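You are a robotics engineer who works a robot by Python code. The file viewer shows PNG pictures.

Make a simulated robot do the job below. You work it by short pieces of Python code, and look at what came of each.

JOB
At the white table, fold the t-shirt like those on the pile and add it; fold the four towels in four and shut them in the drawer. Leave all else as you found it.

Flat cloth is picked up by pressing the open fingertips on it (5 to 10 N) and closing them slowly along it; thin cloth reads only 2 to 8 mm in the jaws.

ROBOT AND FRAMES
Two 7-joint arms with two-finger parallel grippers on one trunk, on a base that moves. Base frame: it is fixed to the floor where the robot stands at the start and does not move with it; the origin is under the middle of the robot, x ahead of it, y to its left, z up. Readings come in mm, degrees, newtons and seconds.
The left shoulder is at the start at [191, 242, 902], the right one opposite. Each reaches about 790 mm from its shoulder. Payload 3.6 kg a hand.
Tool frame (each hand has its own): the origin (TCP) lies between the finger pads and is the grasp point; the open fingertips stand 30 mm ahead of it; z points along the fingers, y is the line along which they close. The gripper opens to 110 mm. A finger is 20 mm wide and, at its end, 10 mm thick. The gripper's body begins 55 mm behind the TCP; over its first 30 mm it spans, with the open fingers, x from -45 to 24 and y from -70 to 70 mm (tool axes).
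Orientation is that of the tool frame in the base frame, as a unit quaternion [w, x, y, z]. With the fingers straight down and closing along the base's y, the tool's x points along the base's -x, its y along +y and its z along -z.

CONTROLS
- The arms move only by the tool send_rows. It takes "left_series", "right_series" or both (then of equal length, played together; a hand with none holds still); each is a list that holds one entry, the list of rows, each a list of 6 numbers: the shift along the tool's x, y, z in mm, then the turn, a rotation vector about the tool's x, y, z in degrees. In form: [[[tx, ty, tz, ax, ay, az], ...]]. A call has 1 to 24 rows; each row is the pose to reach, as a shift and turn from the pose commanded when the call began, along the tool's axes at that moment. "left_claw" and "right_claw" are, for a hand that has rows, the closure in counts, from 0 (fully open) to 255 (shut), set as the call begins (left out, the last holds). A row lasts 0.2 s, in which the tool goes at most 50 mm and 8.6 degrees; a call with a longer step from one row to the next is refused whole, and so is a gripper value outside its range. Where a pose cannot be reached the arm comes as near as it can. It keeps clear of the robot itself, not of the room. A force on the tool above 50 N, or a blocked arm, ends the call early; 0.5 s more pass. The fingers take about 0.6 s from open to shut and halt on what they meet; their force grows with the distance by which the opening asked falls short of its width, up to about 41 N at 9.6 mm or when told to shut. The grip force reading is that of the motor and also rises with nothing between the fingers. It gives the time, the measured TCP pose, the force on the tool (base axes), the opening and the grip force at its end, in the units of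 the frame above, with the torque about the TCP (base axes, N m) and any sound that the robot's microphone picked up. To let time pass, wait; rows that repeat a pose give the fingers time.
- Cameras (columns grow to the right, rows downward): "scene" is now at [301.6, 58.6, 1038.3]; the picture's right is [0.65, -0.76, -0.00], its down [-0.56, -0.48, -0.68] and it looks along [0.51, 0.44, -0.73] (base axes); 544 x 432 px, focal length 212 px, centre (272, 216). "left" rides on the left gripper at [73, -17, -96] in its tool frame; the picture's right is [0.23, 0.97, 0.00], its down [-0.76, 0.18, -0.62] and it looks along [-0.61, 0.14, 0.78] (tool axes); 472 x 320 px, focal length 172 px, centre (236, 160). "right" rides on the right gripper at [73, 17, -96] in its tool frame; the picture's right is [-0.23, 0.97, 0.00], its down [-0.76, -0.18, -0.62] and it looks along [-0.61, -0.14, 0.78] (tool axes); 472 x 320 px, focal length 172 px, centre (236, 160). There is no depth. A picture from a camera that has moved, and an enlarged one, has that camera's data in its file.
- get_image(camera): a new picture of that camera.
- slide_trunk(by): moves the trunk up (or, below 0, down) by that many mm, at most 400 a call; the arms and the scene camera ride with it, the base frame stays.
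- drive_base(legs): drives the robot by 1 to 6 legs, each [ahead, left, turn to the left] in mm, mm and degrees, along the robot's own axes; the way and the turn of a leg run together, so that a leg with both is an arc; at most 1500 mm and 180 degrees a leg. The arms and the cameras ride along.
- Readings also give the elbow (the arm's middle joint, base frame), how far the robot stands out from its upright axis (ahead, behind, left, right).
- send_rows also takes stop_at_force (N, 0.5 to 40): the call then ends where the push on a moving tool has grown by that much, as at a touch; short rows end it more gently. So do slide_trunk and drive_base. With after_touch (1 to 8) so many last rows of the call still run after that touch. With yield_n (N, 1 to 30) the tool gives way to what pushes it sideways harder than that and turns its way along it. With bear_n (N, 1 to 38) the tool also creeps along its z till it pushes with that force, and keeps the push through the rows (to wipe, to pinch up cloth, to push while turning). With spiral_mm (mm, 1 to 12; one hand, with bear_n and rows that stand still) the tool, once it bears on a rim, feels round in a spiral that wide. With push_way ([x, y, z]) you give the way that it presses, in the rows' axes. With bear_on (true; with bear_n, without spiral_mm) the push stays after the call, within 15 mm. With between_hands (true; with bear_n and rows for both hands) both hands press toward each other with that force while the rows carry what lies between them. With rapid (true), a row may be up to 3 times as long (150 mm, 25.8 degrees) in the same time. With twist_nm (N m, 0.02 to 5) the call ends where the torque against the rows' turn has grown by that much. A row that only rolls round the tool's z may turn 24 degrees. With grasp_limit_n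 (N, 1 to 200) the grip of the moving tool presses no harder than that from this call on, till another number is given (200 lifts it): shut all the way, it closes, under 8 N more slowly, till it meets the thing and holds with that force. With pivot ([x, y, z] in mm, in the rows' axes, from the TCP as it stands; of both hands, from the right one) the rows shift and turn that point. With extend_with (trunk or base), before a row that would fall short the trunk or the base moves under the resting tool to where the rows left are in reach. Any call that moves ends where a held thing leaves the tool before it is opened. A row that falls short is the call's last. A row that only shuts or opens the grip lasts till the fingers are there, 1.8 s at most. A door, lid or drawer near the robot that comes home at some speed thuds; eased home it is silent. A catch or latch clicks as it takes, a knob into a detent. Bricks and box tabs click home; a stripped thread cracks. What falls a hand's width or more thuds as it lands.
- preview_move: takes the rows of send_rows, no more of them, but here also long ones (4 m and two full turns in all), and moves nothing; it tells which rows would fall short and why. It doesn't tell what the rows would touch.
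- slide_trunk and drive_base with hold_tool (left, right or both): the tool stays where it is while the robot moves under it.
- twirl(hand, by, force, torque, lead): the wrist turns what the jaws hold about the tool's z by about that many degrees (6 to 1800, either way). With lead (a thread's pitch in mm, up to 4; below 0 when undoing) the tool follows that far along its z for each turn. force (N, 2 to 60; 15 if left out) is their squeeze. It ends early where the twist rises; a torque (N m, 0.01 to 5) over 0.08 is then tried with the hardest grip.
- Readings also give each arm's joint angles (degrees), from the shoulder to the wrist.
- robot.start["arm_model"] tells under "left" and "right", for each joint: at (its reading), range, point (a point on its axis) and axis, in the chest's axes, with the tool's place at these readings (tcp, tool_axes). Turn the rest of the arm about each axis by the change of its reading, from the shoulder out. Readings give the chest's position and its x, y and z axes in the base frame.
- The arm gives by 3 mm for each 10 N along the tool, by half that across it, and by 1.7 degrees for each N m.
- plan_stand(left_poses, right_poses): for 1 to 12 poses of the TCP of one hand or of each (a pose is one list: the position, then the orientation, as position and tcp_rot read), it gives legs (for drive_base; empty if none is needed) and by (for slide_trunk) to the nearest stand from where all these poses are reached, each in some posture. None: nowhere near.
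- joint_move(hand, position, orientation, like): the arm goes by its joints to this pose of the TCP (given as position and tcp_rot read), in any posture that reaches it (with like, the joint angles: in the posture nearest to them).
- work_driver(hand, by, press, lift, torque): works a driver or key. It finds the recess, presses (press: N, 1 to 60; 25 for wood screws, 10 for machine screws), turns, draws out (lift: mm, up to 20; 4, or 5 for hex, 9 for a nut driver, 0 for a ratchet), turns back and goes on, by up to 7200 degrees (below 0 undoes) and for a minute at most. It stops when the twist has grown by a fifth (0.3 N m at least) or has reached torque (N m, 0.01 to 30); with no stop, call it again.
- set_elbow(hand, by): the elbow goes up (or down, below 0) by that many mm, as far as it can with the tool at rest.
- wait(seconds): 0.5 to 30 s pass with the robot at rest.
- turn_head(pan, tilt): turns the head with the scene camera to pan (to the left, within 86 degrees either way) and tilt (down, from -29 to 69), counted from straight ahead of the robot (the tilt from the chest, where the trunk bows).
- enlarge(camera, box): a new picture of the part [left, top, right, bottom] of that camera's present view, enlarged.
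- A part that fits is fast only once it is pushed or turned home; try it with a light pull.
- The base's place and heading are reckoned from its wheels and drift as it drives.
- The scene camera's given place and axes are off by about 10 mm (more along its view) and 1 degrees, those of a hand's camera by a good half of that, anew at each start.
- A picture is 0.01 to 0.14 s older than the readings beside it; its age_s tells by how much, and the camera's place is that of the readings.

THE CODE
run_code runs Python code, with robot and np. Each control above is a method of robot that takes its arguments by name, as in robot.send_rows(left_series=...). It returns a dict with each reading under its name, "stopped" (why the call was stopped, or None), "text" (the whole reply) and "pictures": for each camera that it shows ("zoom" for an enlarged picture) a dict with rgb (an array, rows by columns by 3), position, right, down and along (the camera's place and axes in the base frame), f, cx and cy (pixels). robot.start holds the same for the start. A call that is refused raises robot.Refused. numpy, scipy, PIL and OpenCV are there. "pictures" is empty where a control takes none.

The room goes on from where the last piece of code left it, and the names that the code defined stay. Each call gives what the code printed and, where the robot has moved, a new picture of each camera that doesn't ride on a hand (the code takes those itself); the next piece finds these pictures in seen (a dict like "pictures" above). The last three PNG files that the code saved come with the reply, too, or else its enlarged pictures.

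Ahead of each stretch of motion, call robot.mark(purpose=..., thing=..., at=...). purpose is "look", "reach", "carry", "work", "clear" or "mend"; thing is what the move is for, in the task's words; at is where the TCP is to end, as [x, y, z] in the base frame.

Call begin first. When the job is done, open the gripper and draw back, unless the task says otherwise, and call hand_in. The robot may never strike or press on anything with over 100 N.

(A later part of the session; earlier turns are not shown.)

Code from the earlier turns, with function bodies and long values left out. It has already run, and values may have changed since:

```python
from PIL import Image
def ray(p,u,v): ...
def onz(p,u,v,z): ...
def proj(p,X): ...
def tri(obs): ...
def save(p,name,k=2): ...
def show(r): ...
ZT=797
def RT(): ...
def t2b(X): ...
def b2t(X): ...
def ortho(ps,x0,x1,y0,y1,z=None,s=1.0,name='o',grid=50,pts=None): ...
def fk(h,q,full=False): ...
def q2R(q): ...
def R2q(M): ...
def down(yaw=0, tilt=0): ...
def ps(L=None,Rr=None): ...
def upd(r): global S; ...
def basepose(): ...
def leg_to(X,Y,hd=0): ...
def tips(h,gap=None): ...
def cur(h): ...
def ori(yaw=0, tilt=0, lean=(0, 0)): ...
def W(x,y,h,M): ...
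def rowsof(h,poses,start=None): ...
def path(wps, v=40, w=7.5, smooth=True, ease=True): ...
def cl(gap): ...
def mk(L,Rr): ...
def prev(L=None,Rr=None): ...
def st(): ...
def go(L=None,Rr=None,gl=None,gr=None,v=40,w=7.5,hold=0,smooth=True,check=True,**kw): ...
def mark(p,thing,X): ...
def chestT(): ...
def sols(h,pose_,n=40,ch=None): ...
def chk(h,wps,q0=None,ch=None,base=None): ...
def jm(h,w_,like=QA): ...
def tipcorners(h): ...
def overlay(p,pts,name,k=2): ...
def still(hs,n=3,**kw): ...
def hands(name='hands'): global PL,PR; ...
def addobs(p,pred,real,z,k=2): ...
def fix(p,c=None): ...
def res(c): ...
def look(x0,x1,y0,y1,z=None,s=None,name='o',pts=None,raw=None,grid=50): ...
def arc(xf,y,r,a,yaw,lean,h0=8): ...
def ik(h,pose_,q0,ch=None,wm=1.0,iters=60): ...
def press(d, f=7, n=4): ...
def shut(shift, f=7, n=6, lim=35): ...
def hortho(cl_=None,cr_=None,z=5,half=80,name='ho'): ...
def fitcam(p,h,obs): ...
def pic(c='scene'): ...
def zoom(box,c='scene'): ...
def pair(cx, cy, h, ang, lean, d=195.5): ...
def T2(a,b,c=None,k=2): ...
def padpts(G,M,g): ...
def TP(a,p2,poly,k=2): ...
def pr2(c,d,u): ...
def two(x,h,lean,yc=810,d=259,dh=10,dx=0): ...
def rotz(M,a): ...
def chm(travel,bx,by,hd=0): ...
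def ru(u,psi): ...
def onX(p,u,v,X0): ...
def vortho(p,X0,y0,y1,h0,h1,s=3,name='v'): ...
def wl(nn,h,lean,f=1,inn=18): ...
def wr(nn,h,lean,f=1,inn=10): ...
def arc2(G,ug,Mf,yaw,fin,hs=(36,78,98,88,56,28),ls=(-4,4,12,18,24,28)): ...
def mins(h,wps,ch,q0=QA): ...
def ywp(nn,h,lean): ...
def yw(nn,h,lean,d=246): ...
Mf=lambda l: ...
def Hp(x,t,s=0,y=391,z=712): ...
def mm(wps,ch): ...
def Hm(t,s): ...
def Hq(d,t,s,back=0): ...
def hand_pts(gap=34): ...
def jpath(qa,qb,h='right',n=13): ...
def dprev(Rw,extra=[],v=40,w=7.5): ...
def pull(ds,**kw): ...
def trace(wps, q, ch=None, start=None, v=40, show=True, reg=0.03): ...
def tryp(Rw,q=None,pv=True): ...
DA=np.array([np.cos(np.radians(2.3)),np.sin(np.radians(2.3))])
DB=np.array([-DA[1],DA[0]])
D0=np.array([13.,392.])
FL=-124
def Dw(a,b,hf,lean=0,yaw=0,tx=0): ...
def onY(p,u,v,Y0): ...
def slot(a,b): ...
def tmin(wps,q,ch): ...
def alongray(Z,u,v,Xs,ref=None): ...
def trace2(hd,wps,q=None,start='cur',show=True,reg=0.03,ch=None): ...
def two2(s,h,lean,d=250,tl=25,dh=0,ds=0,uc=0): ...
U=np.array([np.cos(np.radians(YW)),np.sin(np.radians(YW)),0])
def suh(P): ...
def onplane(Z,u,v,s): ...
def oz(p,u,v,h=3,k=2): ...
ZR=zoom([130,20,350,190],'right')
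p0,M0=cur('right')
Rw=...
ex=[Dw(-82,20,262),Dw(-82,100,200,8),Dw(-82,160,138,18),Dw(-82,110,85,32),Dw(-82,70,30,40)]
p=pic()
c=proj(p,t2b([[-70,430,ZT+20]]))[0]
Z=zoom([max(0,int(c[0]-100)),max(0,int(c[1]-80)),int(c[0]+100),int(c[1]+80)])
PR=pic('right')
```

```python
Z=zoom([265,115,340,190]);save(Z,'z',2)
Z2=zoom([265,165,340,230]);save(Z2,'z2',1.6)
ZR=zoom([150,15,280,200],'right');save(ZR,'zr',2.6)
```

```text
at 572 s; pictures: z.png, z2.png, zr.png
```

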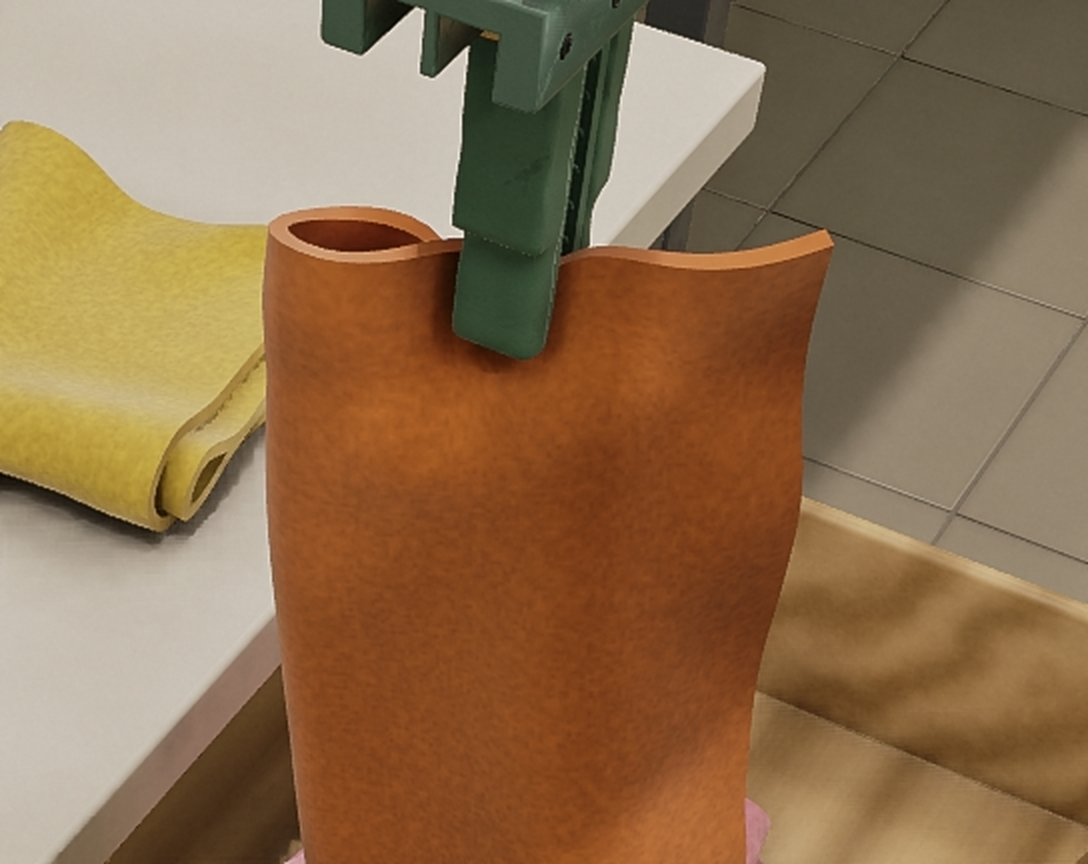

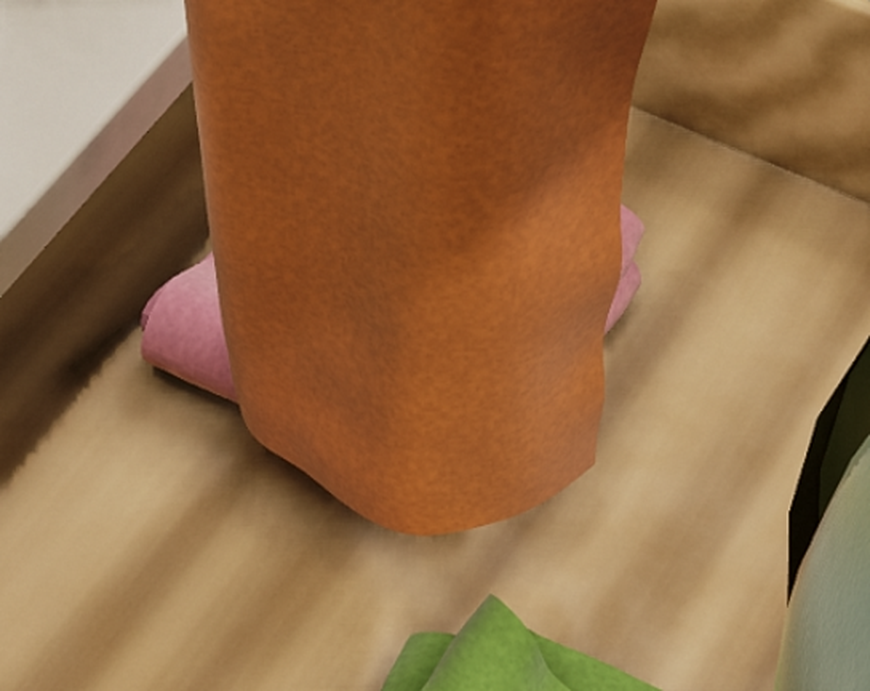

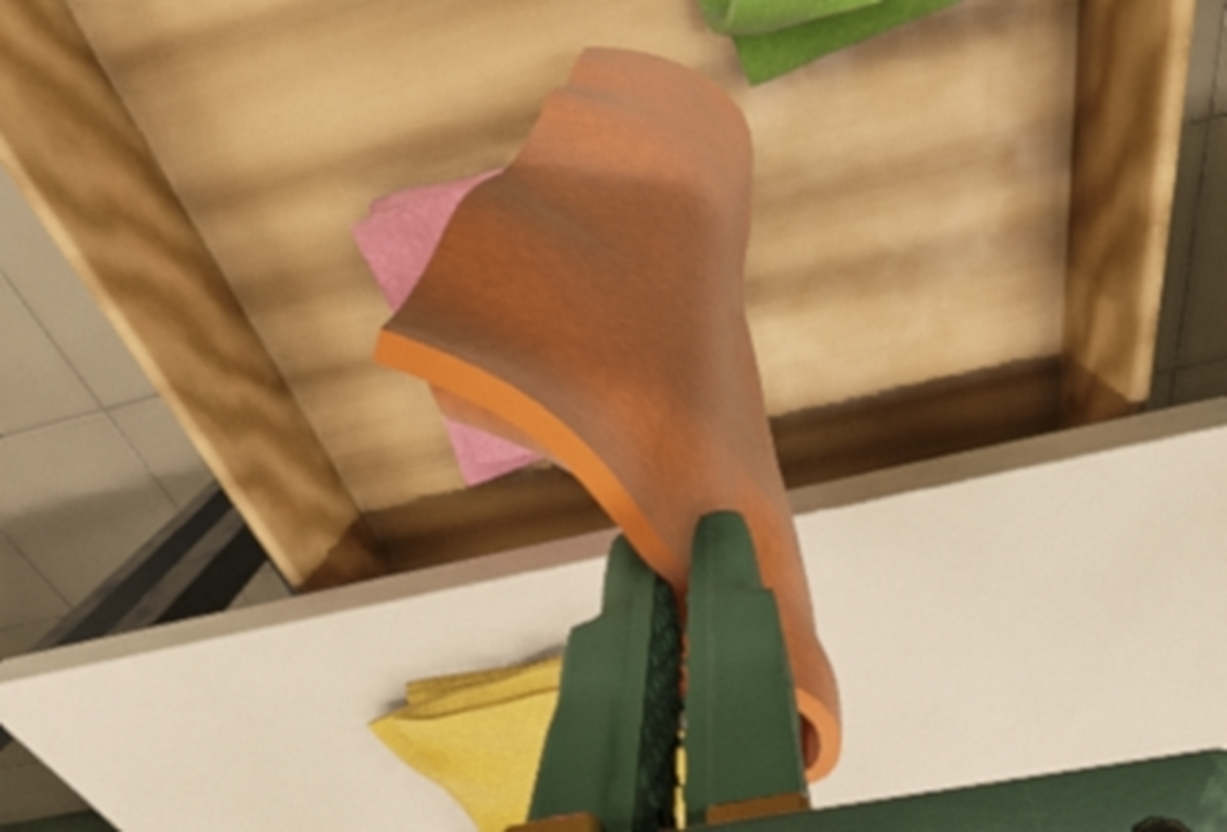

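```python
def abh(P): d=np.array(P[:2])-D0;return np.round([d@DA[:2],d@DB[:2],P[2]-FL],1)
X,e=T2((Z2,594/1.6*2,462/1.6*2),(ZR,585/1.3,47/1.3));print('bottom near',abh(X),e)
X,e=T2((Z,831,238),(ZR,380/1.3,345/1.3));print('top near',abh(X),e)
X,e=T2((Z,268,225),(ZR,830/1.3,765/1.3));print('top far',abh(X),e)
X,e=T2((Z2,420/1.6*2,535/1.6*2),(ZR,745/1.3,115/1.3));print('bottom mid',abh(X),e)
print('green corner',abh(oz(Z2,412,634,FL+6,k=1.6)),abh(oz(Z2,492,596,FL+18,k=1.6)),abh(oz(ZR,753,85,FL+6,k=2.6)))
print('pink',abh(oz(Z2,145,355,FL+8,k=1.6)),abh(oz(Z2,238,400,FL+5,k=1.6)))
print('wall',abh(oz(ZR,1060,357,FL,k=2.6)),abh(oz(ZR,1075,20,FL,k=2.6)),'table edge',abh(oz(ZR,1150,430,0,k=2.6)),abh(oz(ZR,820,512,0,k=2.6)))
```

```text
bottom near [-178.8   -0.3   42.5] [0.3 0.3]
top near [-149.6   -3.2  321.7] [0.3 0.3]
top far [-37.4  44.5 309.5] [1.7 1.7]
bottom mid [-143.1   56.5   41.9] [0.3 0.3]
green corner [-151.7   69.2    6. ] [-169.6   49.3   18. ] [-150.1   63.     6. ]
pink [-13.9  15.8   8. ] [-51.9  13.6   5. ]
wall [  6.  202.3   0. ] [-140.   202.3    0. ] table edge [ -6. 195. 124.] [  0.2  57.8 124. ]
at 572 s; pictures: none, as the robot has not moved
```

```python
Rw=[Dw(-72,24,285,0,-8,5),Dw(-68,32,258,2,-9,6),Dw(-68,70,234,6,-6,6),Dw(-68,114,196,11,-3,6),Dw(-68,163,138,17,0,6)]
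ex=[Dw(-68,150,115,24,0,6),Dw(-68,112,78,32,0,6),Dw(-68,75,32,38,0,6)]
trace2('right',Rw+ex);a=dprev(Rw,ex,v=24)
if 'every row' in a['text']:
    mark('work','orange towel',Rw[-1][0]-[0,0,ZT])
    go(None,Rw,v=22,w=5);st()
    Z=zoom([225,140,365,270]);save(Z,'z',2)
    PR=pic('right');save(PR,'r',2)
```

```text
r [-60. 413. 161.] m 27 e 0 [  98.  100.  -89.  117.  120. -103.   55.] elb [-363.  358. 1178.] wr [ -79.  415. 1177.]
r [-56. 421. 134.] m 27 e 0 [ 97. 100. -93. 117. 115. -94.  53.] elb [-362.  358. 1176.] wr [ -80.  416. 1150.]
r [-58. 459. 110.] m 23 e 0 [ 95.  98. -97. 121. 113. -86.  50.] elb [-356.  357. 1175.] wr [ -82.  438. 1125.]
r [-60. 503.  72.] m 22 e 0 [  91.   95. -102.  122.  108.  -74.   47.] elb [-338.  357. 1171.] wr [ -83.  462. 1084.]
r [-61. 552.  14.] m 22 e 0 [  84.   88. -107.  120.  102.  -58.   42.] elb [-302.  359. 1158.] wr [ -82.  487. 1020.]
r [-61. 539.  -9.] m 28 e 0 [  80.   87. -108.  111.  115.  -50.   22.] elb [-299.  360. 1154.] wr [-80. 449. 988.]
r [-59. 501. -46.] m 22 e 0 [  71.   83. -106.   93.  142.  -50.   -9.] elb [-283.  364. 1138.] wr [-77. 384. 936.]
r [-58. 464. -92.] m 0 e 0 [ 55.  74. -96.  70. 164. -62. -28.] elb [-259.  378. 1095.] wr [-74. 328. 877.]
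every row is in reach
left tip [ 120.1 1228.9  200.5] z [ 17. -25. -95.] y [-62.  73. -30.] F [ 0.1 -0.3  0. ] gap 17.7 gf 0.0 q [110.  64. -99.  98. 128. -88.  99.] elb [-173. 1422. 1203.]
right tip [-62.4 552.7  14.3] z [  9.  30. -95.] y [-6. 95. 29.] F [ 0.7 -0.3  0.4] gap 4.6 gf 38.0 q [  83.   88. -106.  120.  102.  -58.   41.] elb [-303.  359. 1158.]
base [-408.3  912.9   -0.1] t 574.6 stopped None
at 575 s; pictures: scene, z.png, r.png
```

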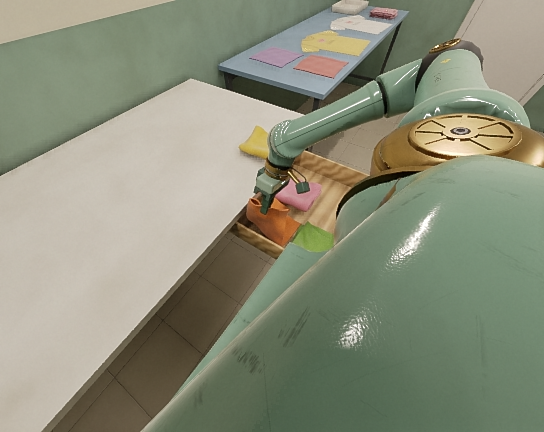

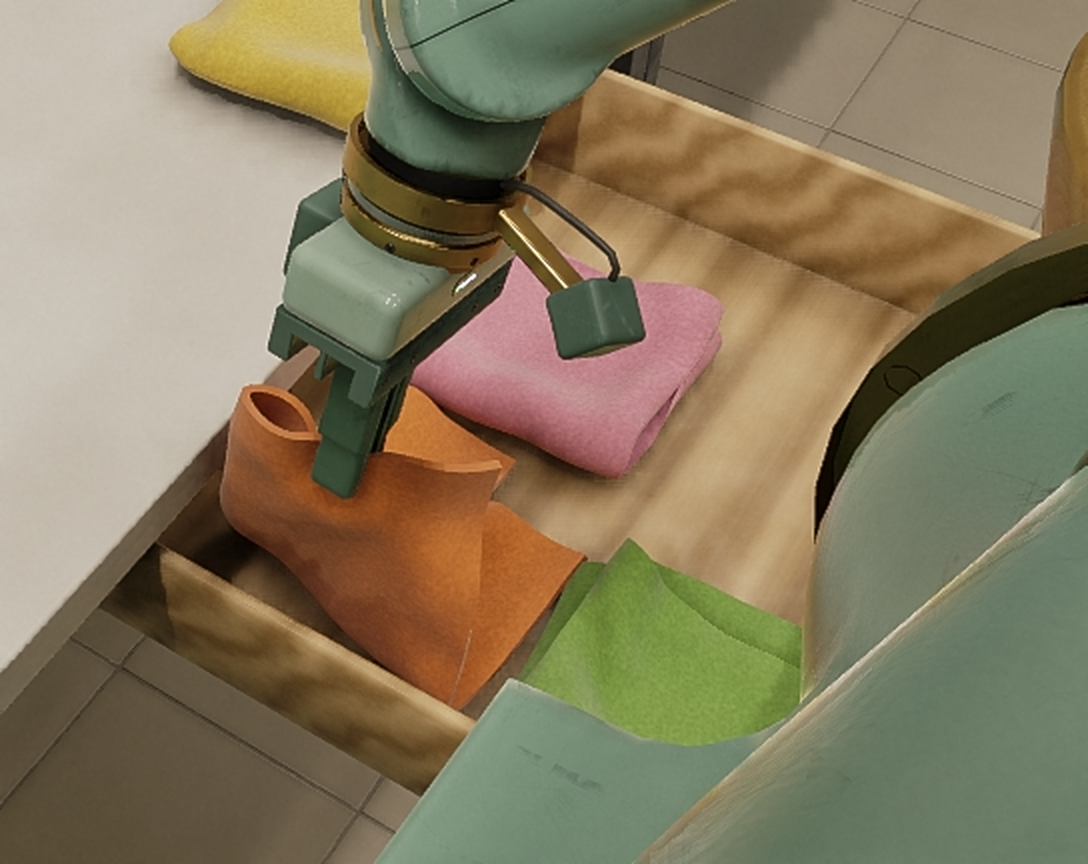

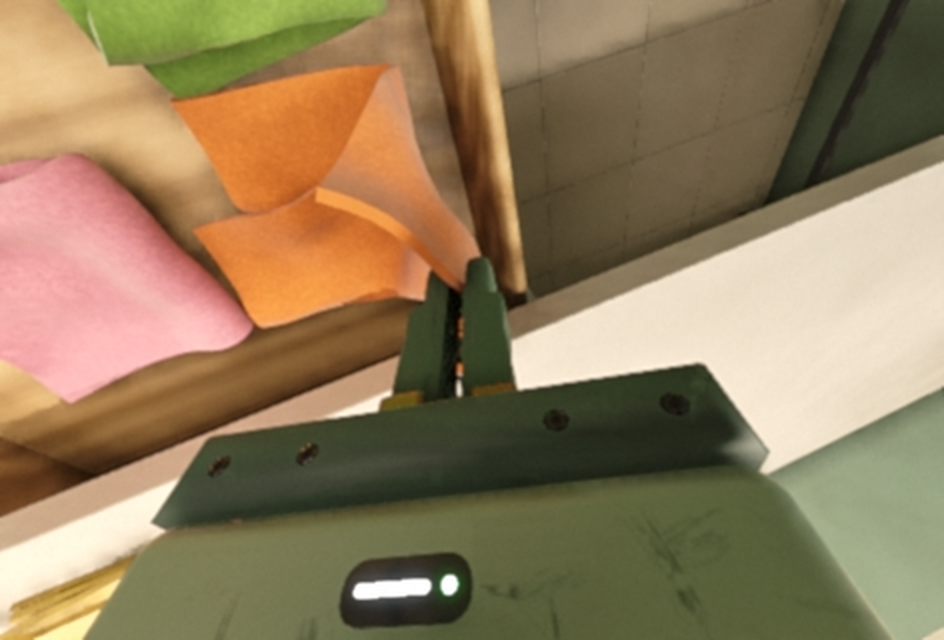

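```python
ZR=zoom([70,20,260,180],'right');save(ZR,'zr',2.8)
Z=zoom([240,185,310,255]);save(Z,'z',2)
for nm,uv in dict(fc=(172,100),rc=(195,230),rf=(255,325),rf2=(400,295),x=(245,213),fb=(395,67)).items(): print(nm,abh(oz(PR,*uv,FL+8)))
```

```text
fc [-150.3   57.9    8. ]
rc [-85.7  21.4   8. ]
rf [-3.5  7.8  8. ]
rf2 [ 18.8 123.5   8. ]
x [-85.8  54.3   8. ]
fb [-135.7  177.2    8. ]
at 575 s; pictures: zr.png, z.png
```

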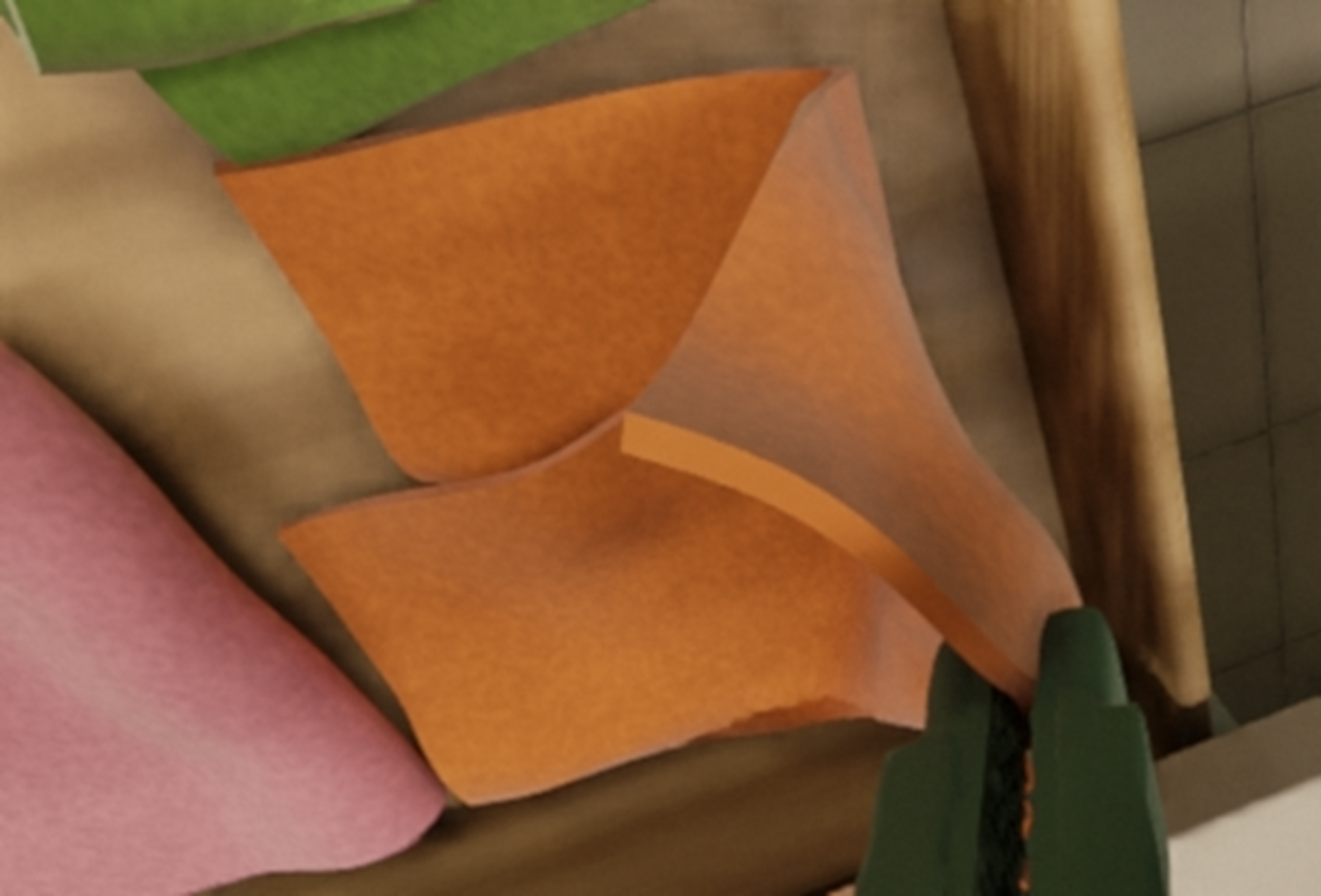

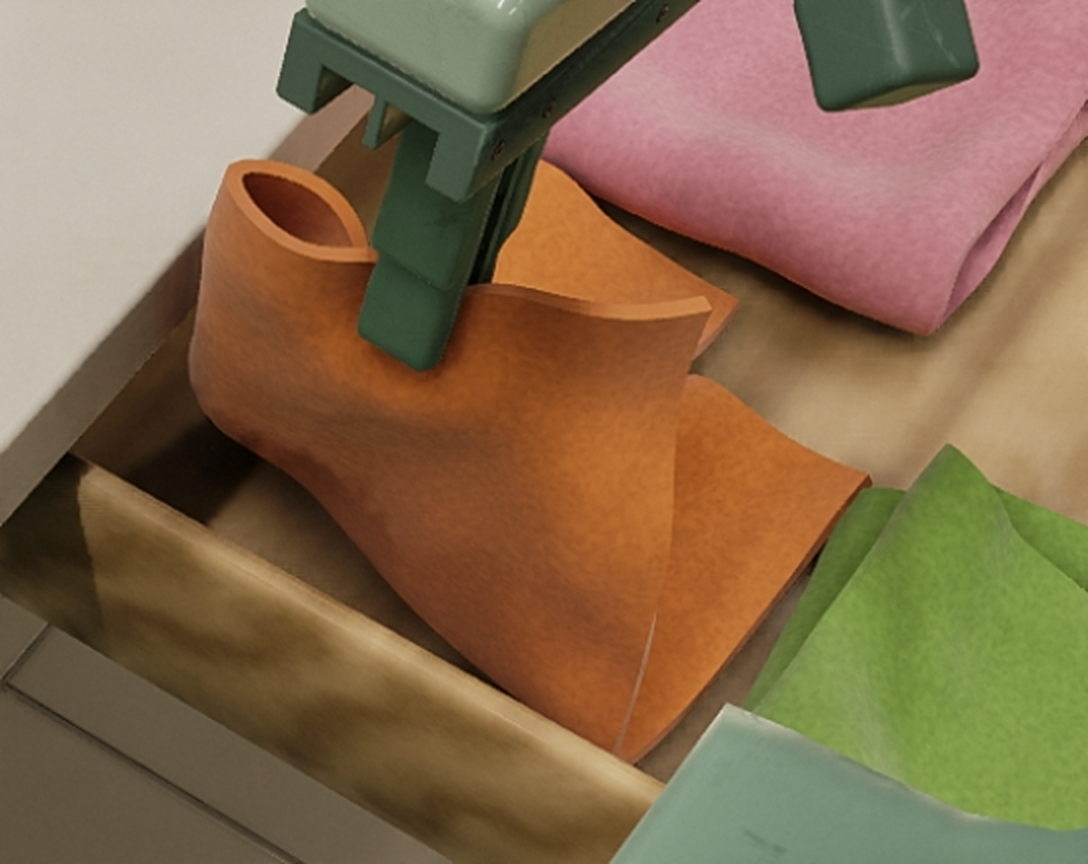

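```python
Rw=[Dw(-76,140,190,10,0,5),Dw(-88,115,275,3,0,3),W(-60,550,272,ori(-2,0,(4,0))),W(30,690,292,ori(0,0,(6,0))),W(125,900,290,ori(0,0,(6,0))),W(150,1020,280,ori(0,0,(6,0)))]
R2=[W(152,1020,256,ori(0,0,(6,2))),W(152,982,230,ori(0,0,(6,6))),W(152,932,186,ori(0,0,(6,12))),W(152,868,122,ori(0,0,(5,22))),W(152,806,58,ori(0,0,(4,32))),W(152,768,20,ori(0,0,(3,42)))]
trace2('right',Rw+R2);dprev(Rw,[],v=40);
PP=path({'right':Rw+R2},70,12)['right'];print(len(PP));prev(None,PP[:24]);
```

```text
r [-69. 529.  66.] m 18 e 0 [ 87.  93. -99. 126. 105. -75.  51.] elb [-327.  357. 1170.] wr [ -86.  490. 1079.]
r [-80. 503. 151.] m 13 e 0 [  93.   97.  -87.  131.  121. -101.   62.] elb [-347.  357. 1179.] wr [ -91.  491. 1167.]
r [-60. 550. 272.] m 12 e 0 [ 108.   83.  -75.  130.  152. -132.   98.] elb [-276.  363. 1195.] wr [ -75.  550. 1288.]
r [ 30. 690. 292.] m 13 e 0 [ 114.   51.  -83.  116.  145. -124.  109.] elb [-129.  444. 1237.] wr [   7.  690. 1308.]
r [125. 900. 290.] m 20 e 0 [ 113.    9.  -87.   75.  137. -119.  107.] elb [ -35.  650. 1255.] wr [ 102.  900. 1306.]
r [ 150. 1020.  280.] m 2 e 0 [ 111.  -21.  -85.   31.  131. -119.   93.] elb [ -64.  809. 1241.] wr [ 127. 1020. 1296.]
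r [ 152. 1020.  256.] m 5 e 0 [ 108.  -18.  -85.   38.  128. -114.   94.] elb [ -53.  792. 1228.] wr [ 129. 1012. 1272.]
r [152. 982. 230.] m 13 e 0 [ 104.   -4.  -85.   58.  124. -108.   97.] elb [ -29.  720. 1209.] wr [ 129.  959. 1245.]
r [152. 932. 186.] m 24 e 0 [ 97.  10. -83.  74. 117. -99.  94.] elb [ -25.  643. 1169.] wr [ 129.  886. 1197.]
r [152. 868. 122.] m 37 e 0 [ 84.  25. -77.  83. 110. -87.  81.] elb [ -51.  563. 1107.] wr [ 133.  786. 1122.]
r [152. 806.  58.] m 51 e 0 [ 71.  34. -70.  81. 111. -77.  59.] elb [ -93.  515. 1057.] wr [ 137.  689. 1041.]
r [152. 768.  20.] m 43 e 0 [ 61.  37. -62.  72. 121. -75.  39.] elb [-119.  504. 1025.] wr [141. 621. 980.]
every row is in reach
19
every row is in reach
at 575 s; pictures: scene
```

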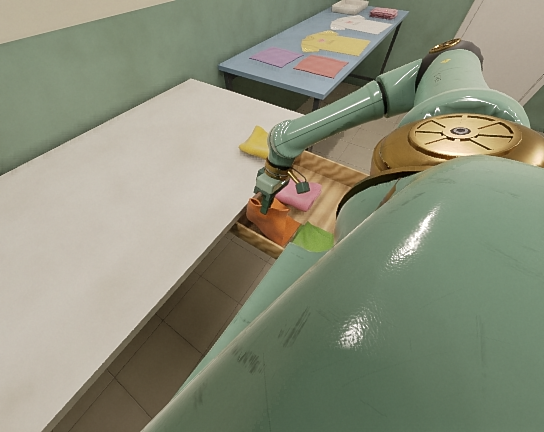

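```python
Rw[-2]=W(115,880,290,ori(0,0,(6,0)));Rw[-1]=W(138,1000,280,ori(0,0,(6,0)))
mark('mend','orange towel',Rw[-1][0]-[0,0,ZT])
go(None,Rw,v=36)
upd(robot.turn_head(pan=0,tilt=42));st()
p=pic();c=proj(p,t2b([[130,1000,ZT+160]]))[0]
Z=zoom([max(0,int(c[0]-100)),max(0,int(c[1]-90)),int(c[0]+100),int(c[1]+80)]);save(Z,'z',2)
hands()
```

```text
left tip [ 120.4 1229.1  200.2] z [ 17. -25. -95.] y [-62.  73. -30.] F [ 0.  -0.3  0.4] gap 17.7 gf 0.1 q [110.  64. -99.  98. 127. -88.  98.] elb [-173. 1421. 1204.]
right tip [140.3 998.3 281.4] z [ 11.   0. -99.] y [  0. 100.   0.] F [0.6 0.  0.2] gap 4.6 gf 37.9 q [ 109.  -12.  -80.   48.  130. -123.  103.] elb [ -43.  763. 1235.]
base [-408.3  912.9   -0.1] t 581.7 stopped None
at 582 s; pictures: scene, z.png, hands.png
```

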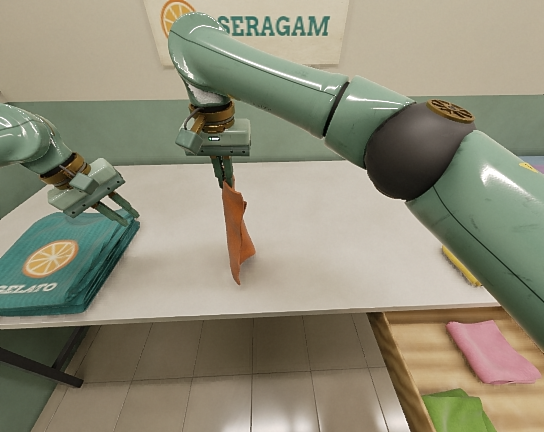

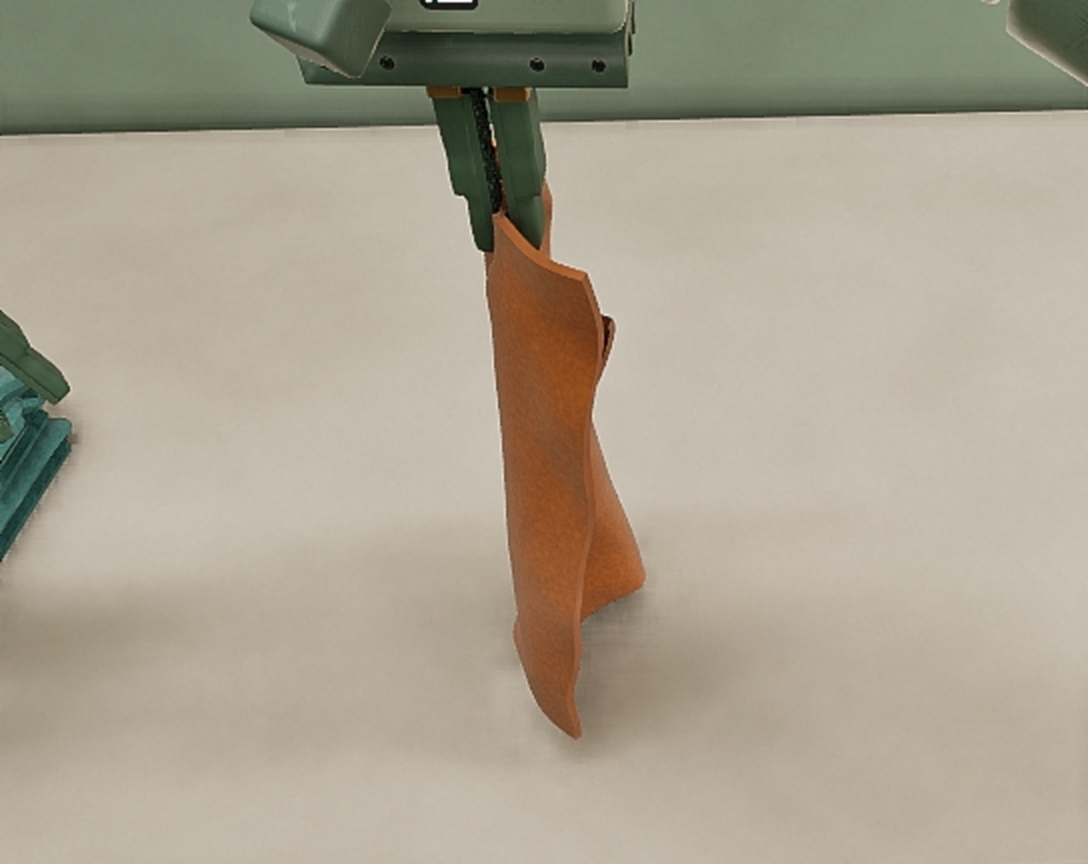

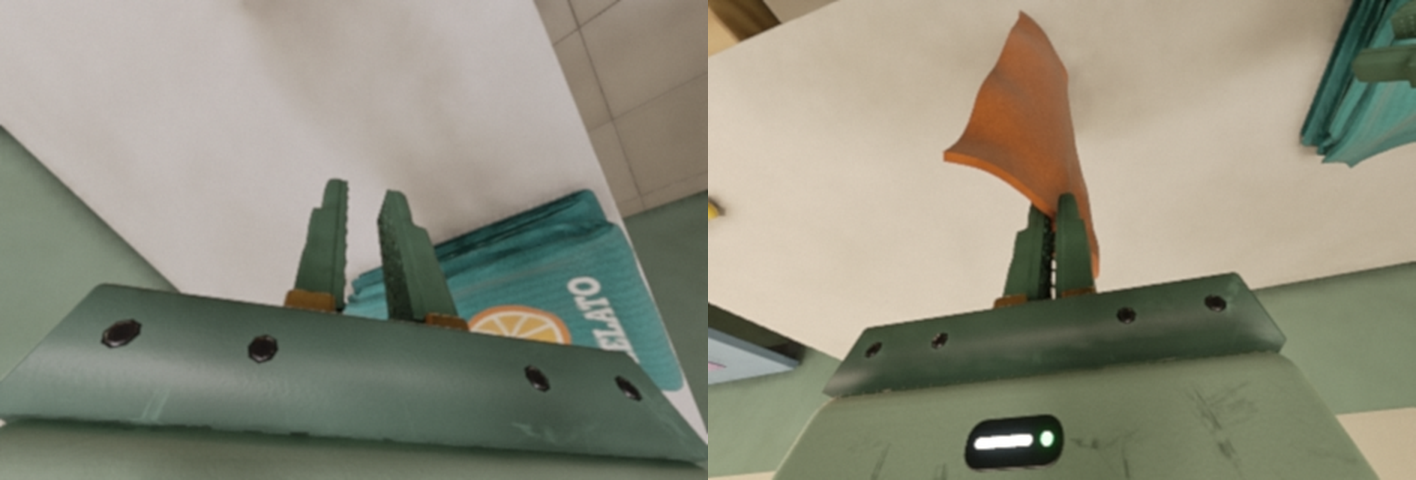

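```python
R2=[W(146,996,256,ori(0,0,(6,2))),W(150,960,230,ori(0,0,(6,6))),W(152,910,186,ori(0,0,(6,12))),W(152,846,122,ori(0,0,(5,22))),W(152,784,58,ori(0,0,(4,32))),W(152,744,22,ori(0,0,(3,42)))]
mark('mend','orange towel',R2[-1][0]-[0,0,ZT])
go(None,R2,v=28,w=6);st()
look(-30,300,680,1080,raw='raw');hands()
```

```text
left tip [ 120.3 1229.2  200.3] z [ 17. -25. -95.] y [-62.  73. -30.] F [ 0.2 -0.   0.2] gap 17.7 gf 0.1 q [110.  64. -99.  98. 127. -88.  98.] elb [-173. 1421. 1204.]
right tip [150.  743.   23.3] z [  6.  67. -74.] y [-1. 75. 67.] F [0.6 0.  0.3] gap 4.4 gf 37.1 q [ 57.  38. -54.  73. 119. -81.  40.] elb [-133.  497. 1016.]
base [-408.3  912.9   -0.1] t 585.6 stopped None
at 586 s; pictures: scene, o.png, raw.png, hands.png
```

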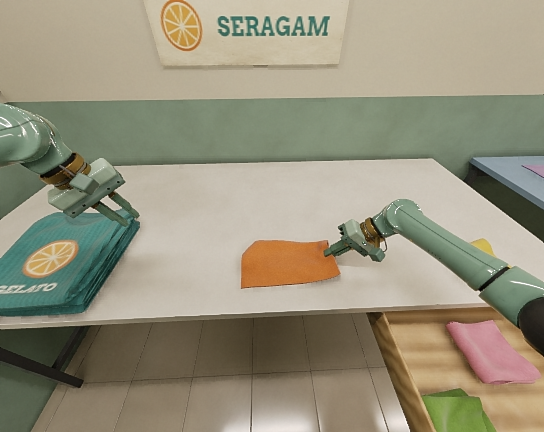

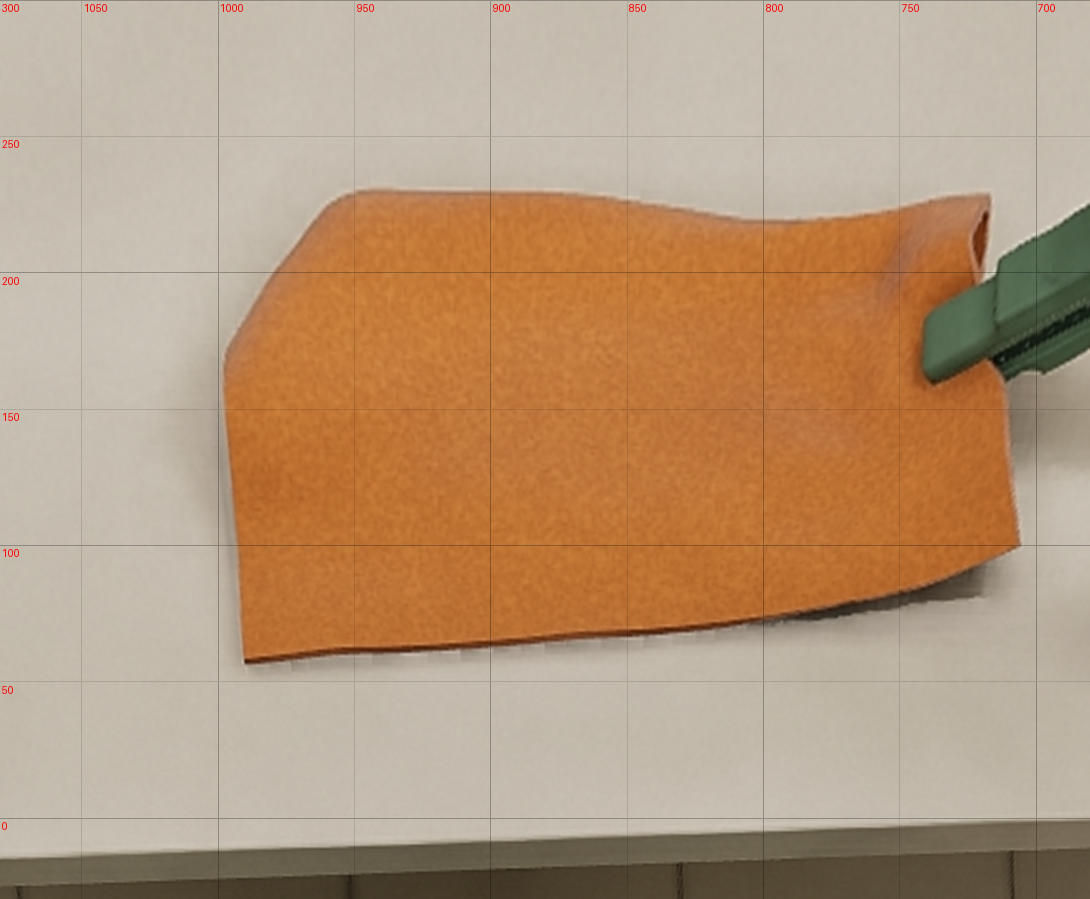

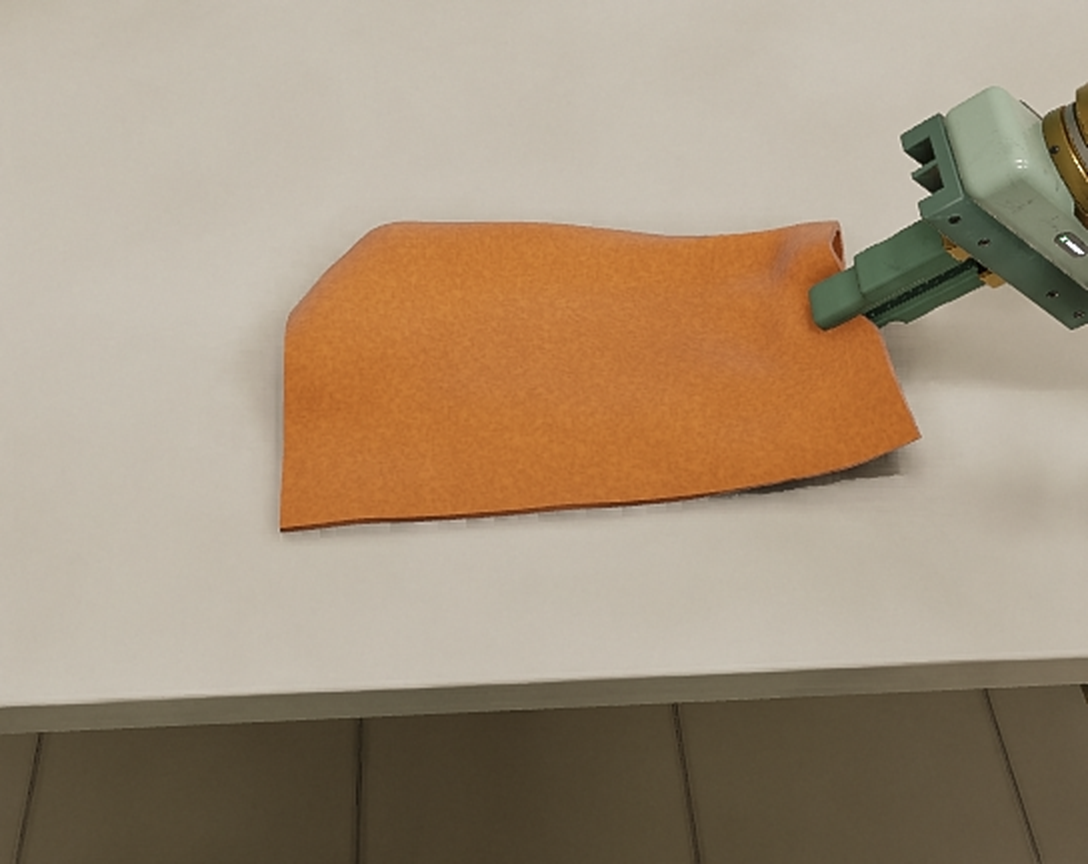

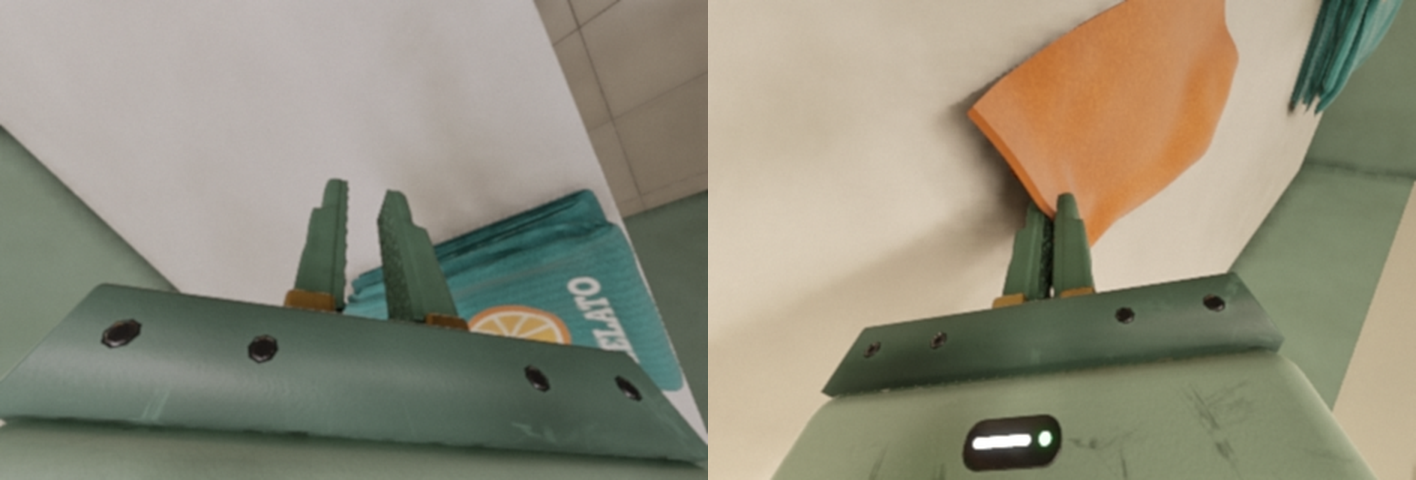

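```python
pr,Mr=cur('right');pl,Ml=cur('left')
Rw=[(pr-Mr[:,2]*10+[0,0,2],Mr),(pr-Mr[:,2]*45+[0,0,4],Mr),W(125,700,95,ori(35,0,(2,18))),W(90,728,60,ori(94,0,(3,0)))]
Lw=[W(118,1215,198,ori(32,0,(10,-14))),W(112,1170,180,ori(10,0,(8,-12))),W(95,1070,130,ori(-35,0,(5,-6))),W(72,976,60,ori(-86,0,(3,0)))]
trace2('left',Lw);trace2('right',Rw)
PP=path({'left':Lw,'right':Rw},40,8);print(len(PP['left']));a=prev(PP['left'][:24],PP['right'][:24])
if 'every row' in a['text']:
    mark('mend','orange towel',Rw[-1][0]-[0,0,ZT])
    still(['right'],2,right_claw=cl(20))
    go(Lw[:2],Rw[:2],v=30,w=8,gl=32)
    go(Lw[2:],Rw[2:],v=40,w=8,gr=32);st()
    look(-30,300,680,1080);hortho((70,975),(85,728),z=5,half=60)
```

```text
l [ 118. 1215.  198.] m 38 e 0 [108.  63. -98. 100. 125. -88.  94.] elb [-168. 1417. 1202.] wr [  80. 1268. 1205.]
l [ 112. 1170.  180.] m 39 e 0 [105.  57. -96. 103. 122. -89.  81.] elb [-142. 1400. 1196.] wr [  82. 1216. 1190.]
l [  95. 1070.  130.] m 40 e 0 [ 97.  41. -94. 104. 114. -93.  56.] elb [ -80. 1336. 1170.] wr [  76. 1093. 1145.]
l [ 72. 976.  60.] m 41 e 0 [ 88.  22. -95.  96. 106. -98.  19.] elb [ -40. 1244. 1120.] wr [  61.  976. 1077.]
r [149. 736.  33.] m 44 e 0 [ 57.  39. -53.  74. 120. -82.  41.] elb [-134.  492. 1020.] wr [137. 590. 993.]
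r [147. 713.  61.] m 40 e 0 [ 59.  42. -52.  76. 124. -85.  43.] elb [-139.  475. 1034.] wr [ 135.  567. 1022.]
r [125. 700.  95.] m 42 e 0 [  68.   44.  -59.   91.  113. -103.   37.] elb [-121.  472. 1069.] wr [ 117.  632. 1101.]
r [ 90. 728.  60.] m 44 e 0 [  69.   37.  -68.  100.  104. -117.    1.] elb [-103.  503. 1054.] wr [  79.  728. 1077.]
19
every row is in reach
left tip [ 71.8 976.2  59.7] z [   5.    0. -100.] y [100.   7.   5.] F [ 0.3 -0.6  0.3] gap 31.7 gf 0.1 q [ 91.  22. -98.  96. 107. -95.  19.] elb [ -38. 1242. 1133.]
right tip [ 90.  728.6  60.8] z [   5.    0. -100.] y [-100.   -7.   -5.] F [ 0.9 -0.   0.5] gap 31.5 gf 0.1 q [  68.   37.  -67.  100.  104. -117.    2.] elb [-103.  503. 1053.]
base [-408.3  912.9   -0.1] t 591.6 stopped None
at 592 s; pictures: scene, o.png, ho.png
```

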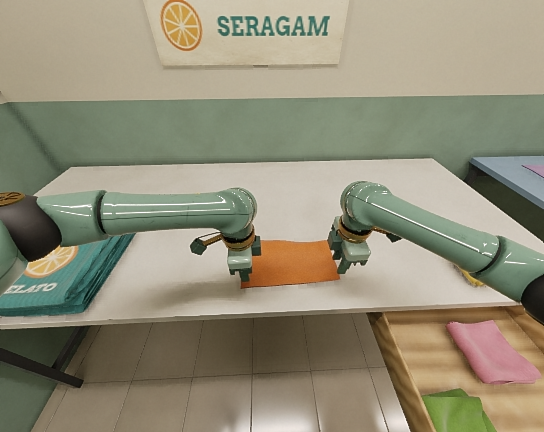

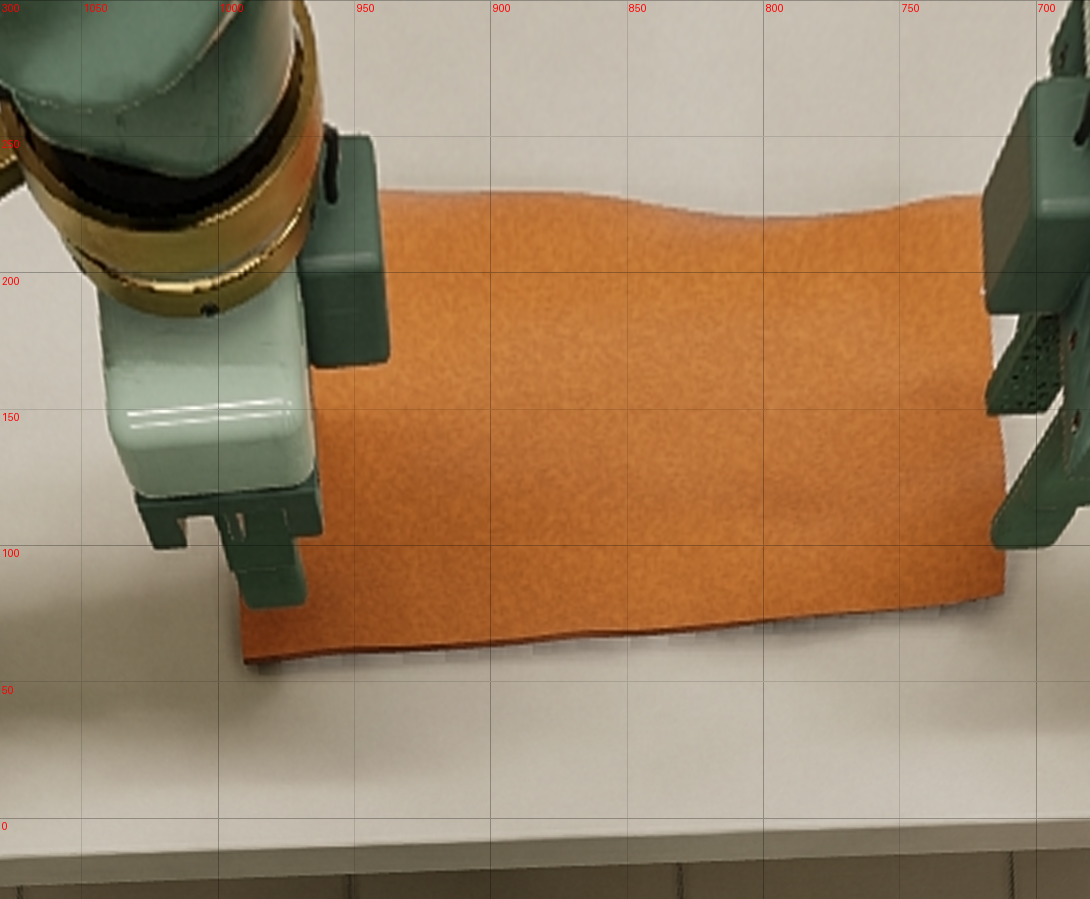

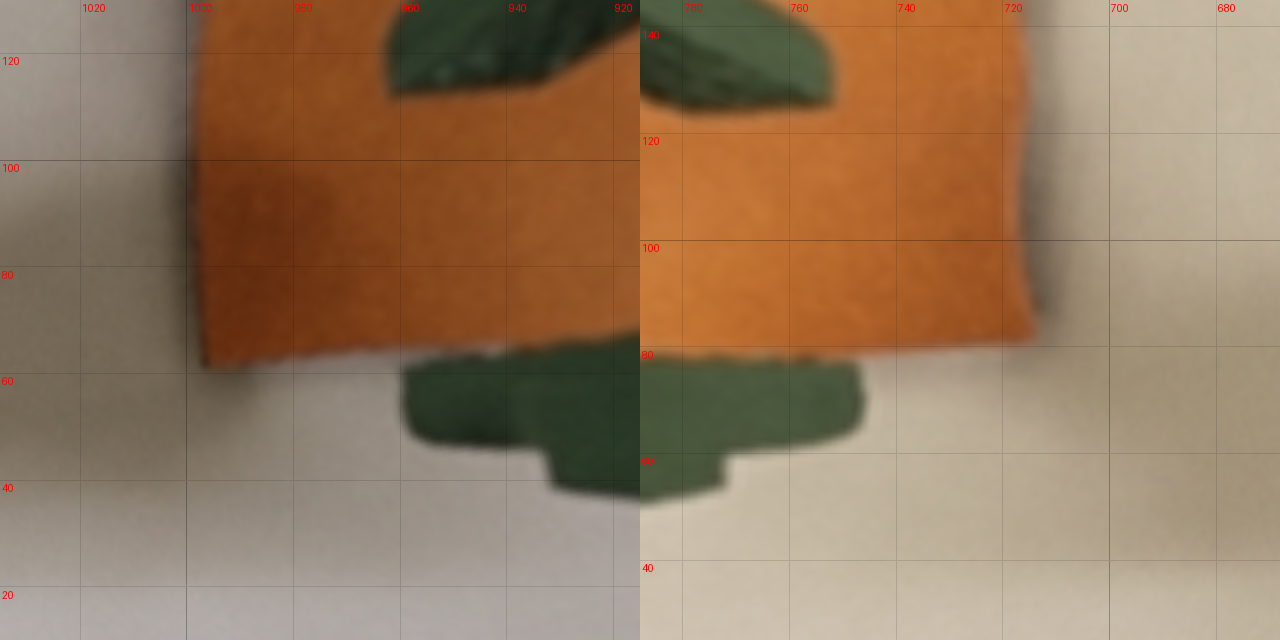

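```python
ML=ori(-86,0,(3,0));MR=ori(94,0,(3,0))
mark('mend','orange towel',[92,728,2])
go([W(75,983,25,ML),W(75,983,9,ML)],[W(92,728,25,MR),W(92,728,9,MR)],v=25)
press({'left':W(75,983,6,ML),'right':W(92,728,6,MR)},f=7);st()
def zz(name='zz',bl=[165,70,305,180],br=[170,70,310,180]):
    a=zoom(bl,'left');b=zoom(br,'right');im=Image.new('RGB',(1416,480))
    im.paste(Image.fromarray(a['rgb']).resize((708,480),Image.LANCZOS),(0,0));im.paste(Image.fromarray(b['rgb']).resize((708,480),Image.LANCZOS),(708,0));im.save(name+'.png')
zz()
```

```text
left tip [ 75.9 982.4   3.4] z [   6.   -1. -100.] y [100.   7.   6.] F [0.8 0.5 6.4] gap 31.7 gf 0.0 q [ 84.  22. -99.  92.  98. -89.  14.] elb [ -45. 1241. 1096.]
right tip [ 92.4 728.3   3.5] z [   6.   -0. -100.] y [-100.   -7.   -6.] F [ 0.8 -0.7  6.3] gap 31.5 gf 0.2 q [  61.   34.  -66.   95.   93. -111.   -5.] elb [-116.  515. 1020.]
base [-408.3  912.9   -0.1] t 594.2 stopped None
at 594 s; pictures: scene, zz.png
```

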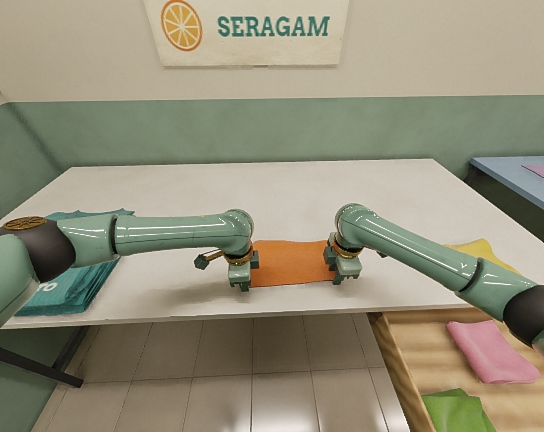

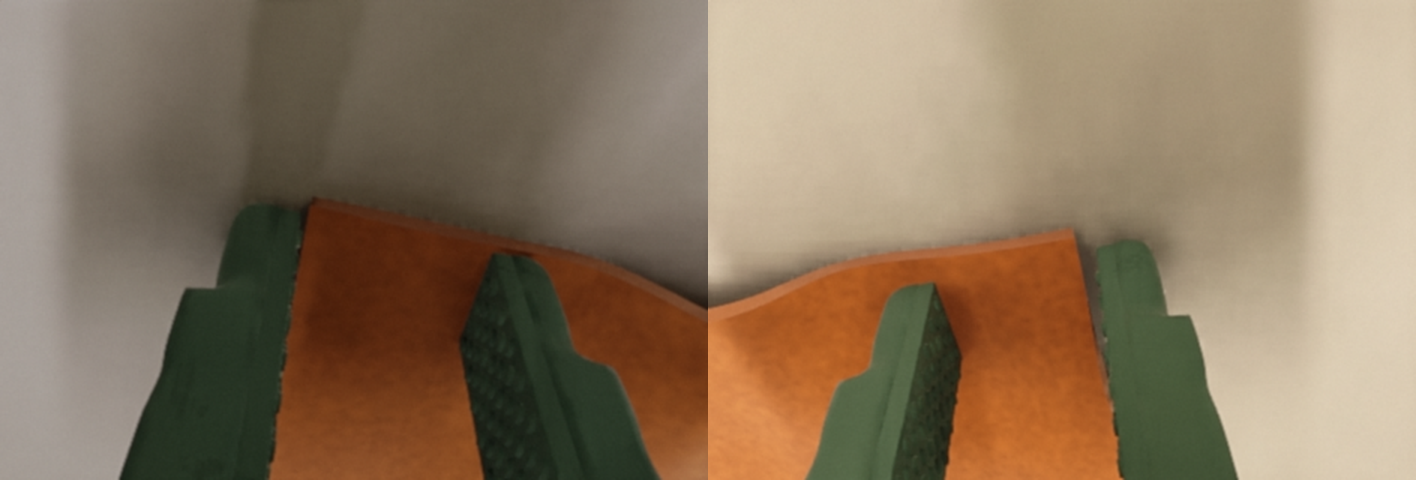

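```python
shut({'left':(13,1),'right':(13,1)},f=7);st();zz()
```

```text
left tip [ 88.5 982.1   4.2] z [   6.   -1. -100.] y [100.   7.   5.] F [-1.7 -2.2  7.2] gap 3.9 gf 36.5 q [ 84.  21. -98.  88.  99. -89.  11.] elb [ -44. 1238. 1095.]
right tip [105.3 730.2   7. ] z [   6.   -0. -100.] y [-100.   -7.   -6.] F [0.2 1.6 5.7] gap 3.7 gf 40.6 q [  62.   33.  -65.   92.   93. -111.   -7.] elb [-109.  522. 1022.]
base [-408.3  912.9   -0.1] t 595.7 stopped None
at 596 s; pictures: scene, zz.png
```

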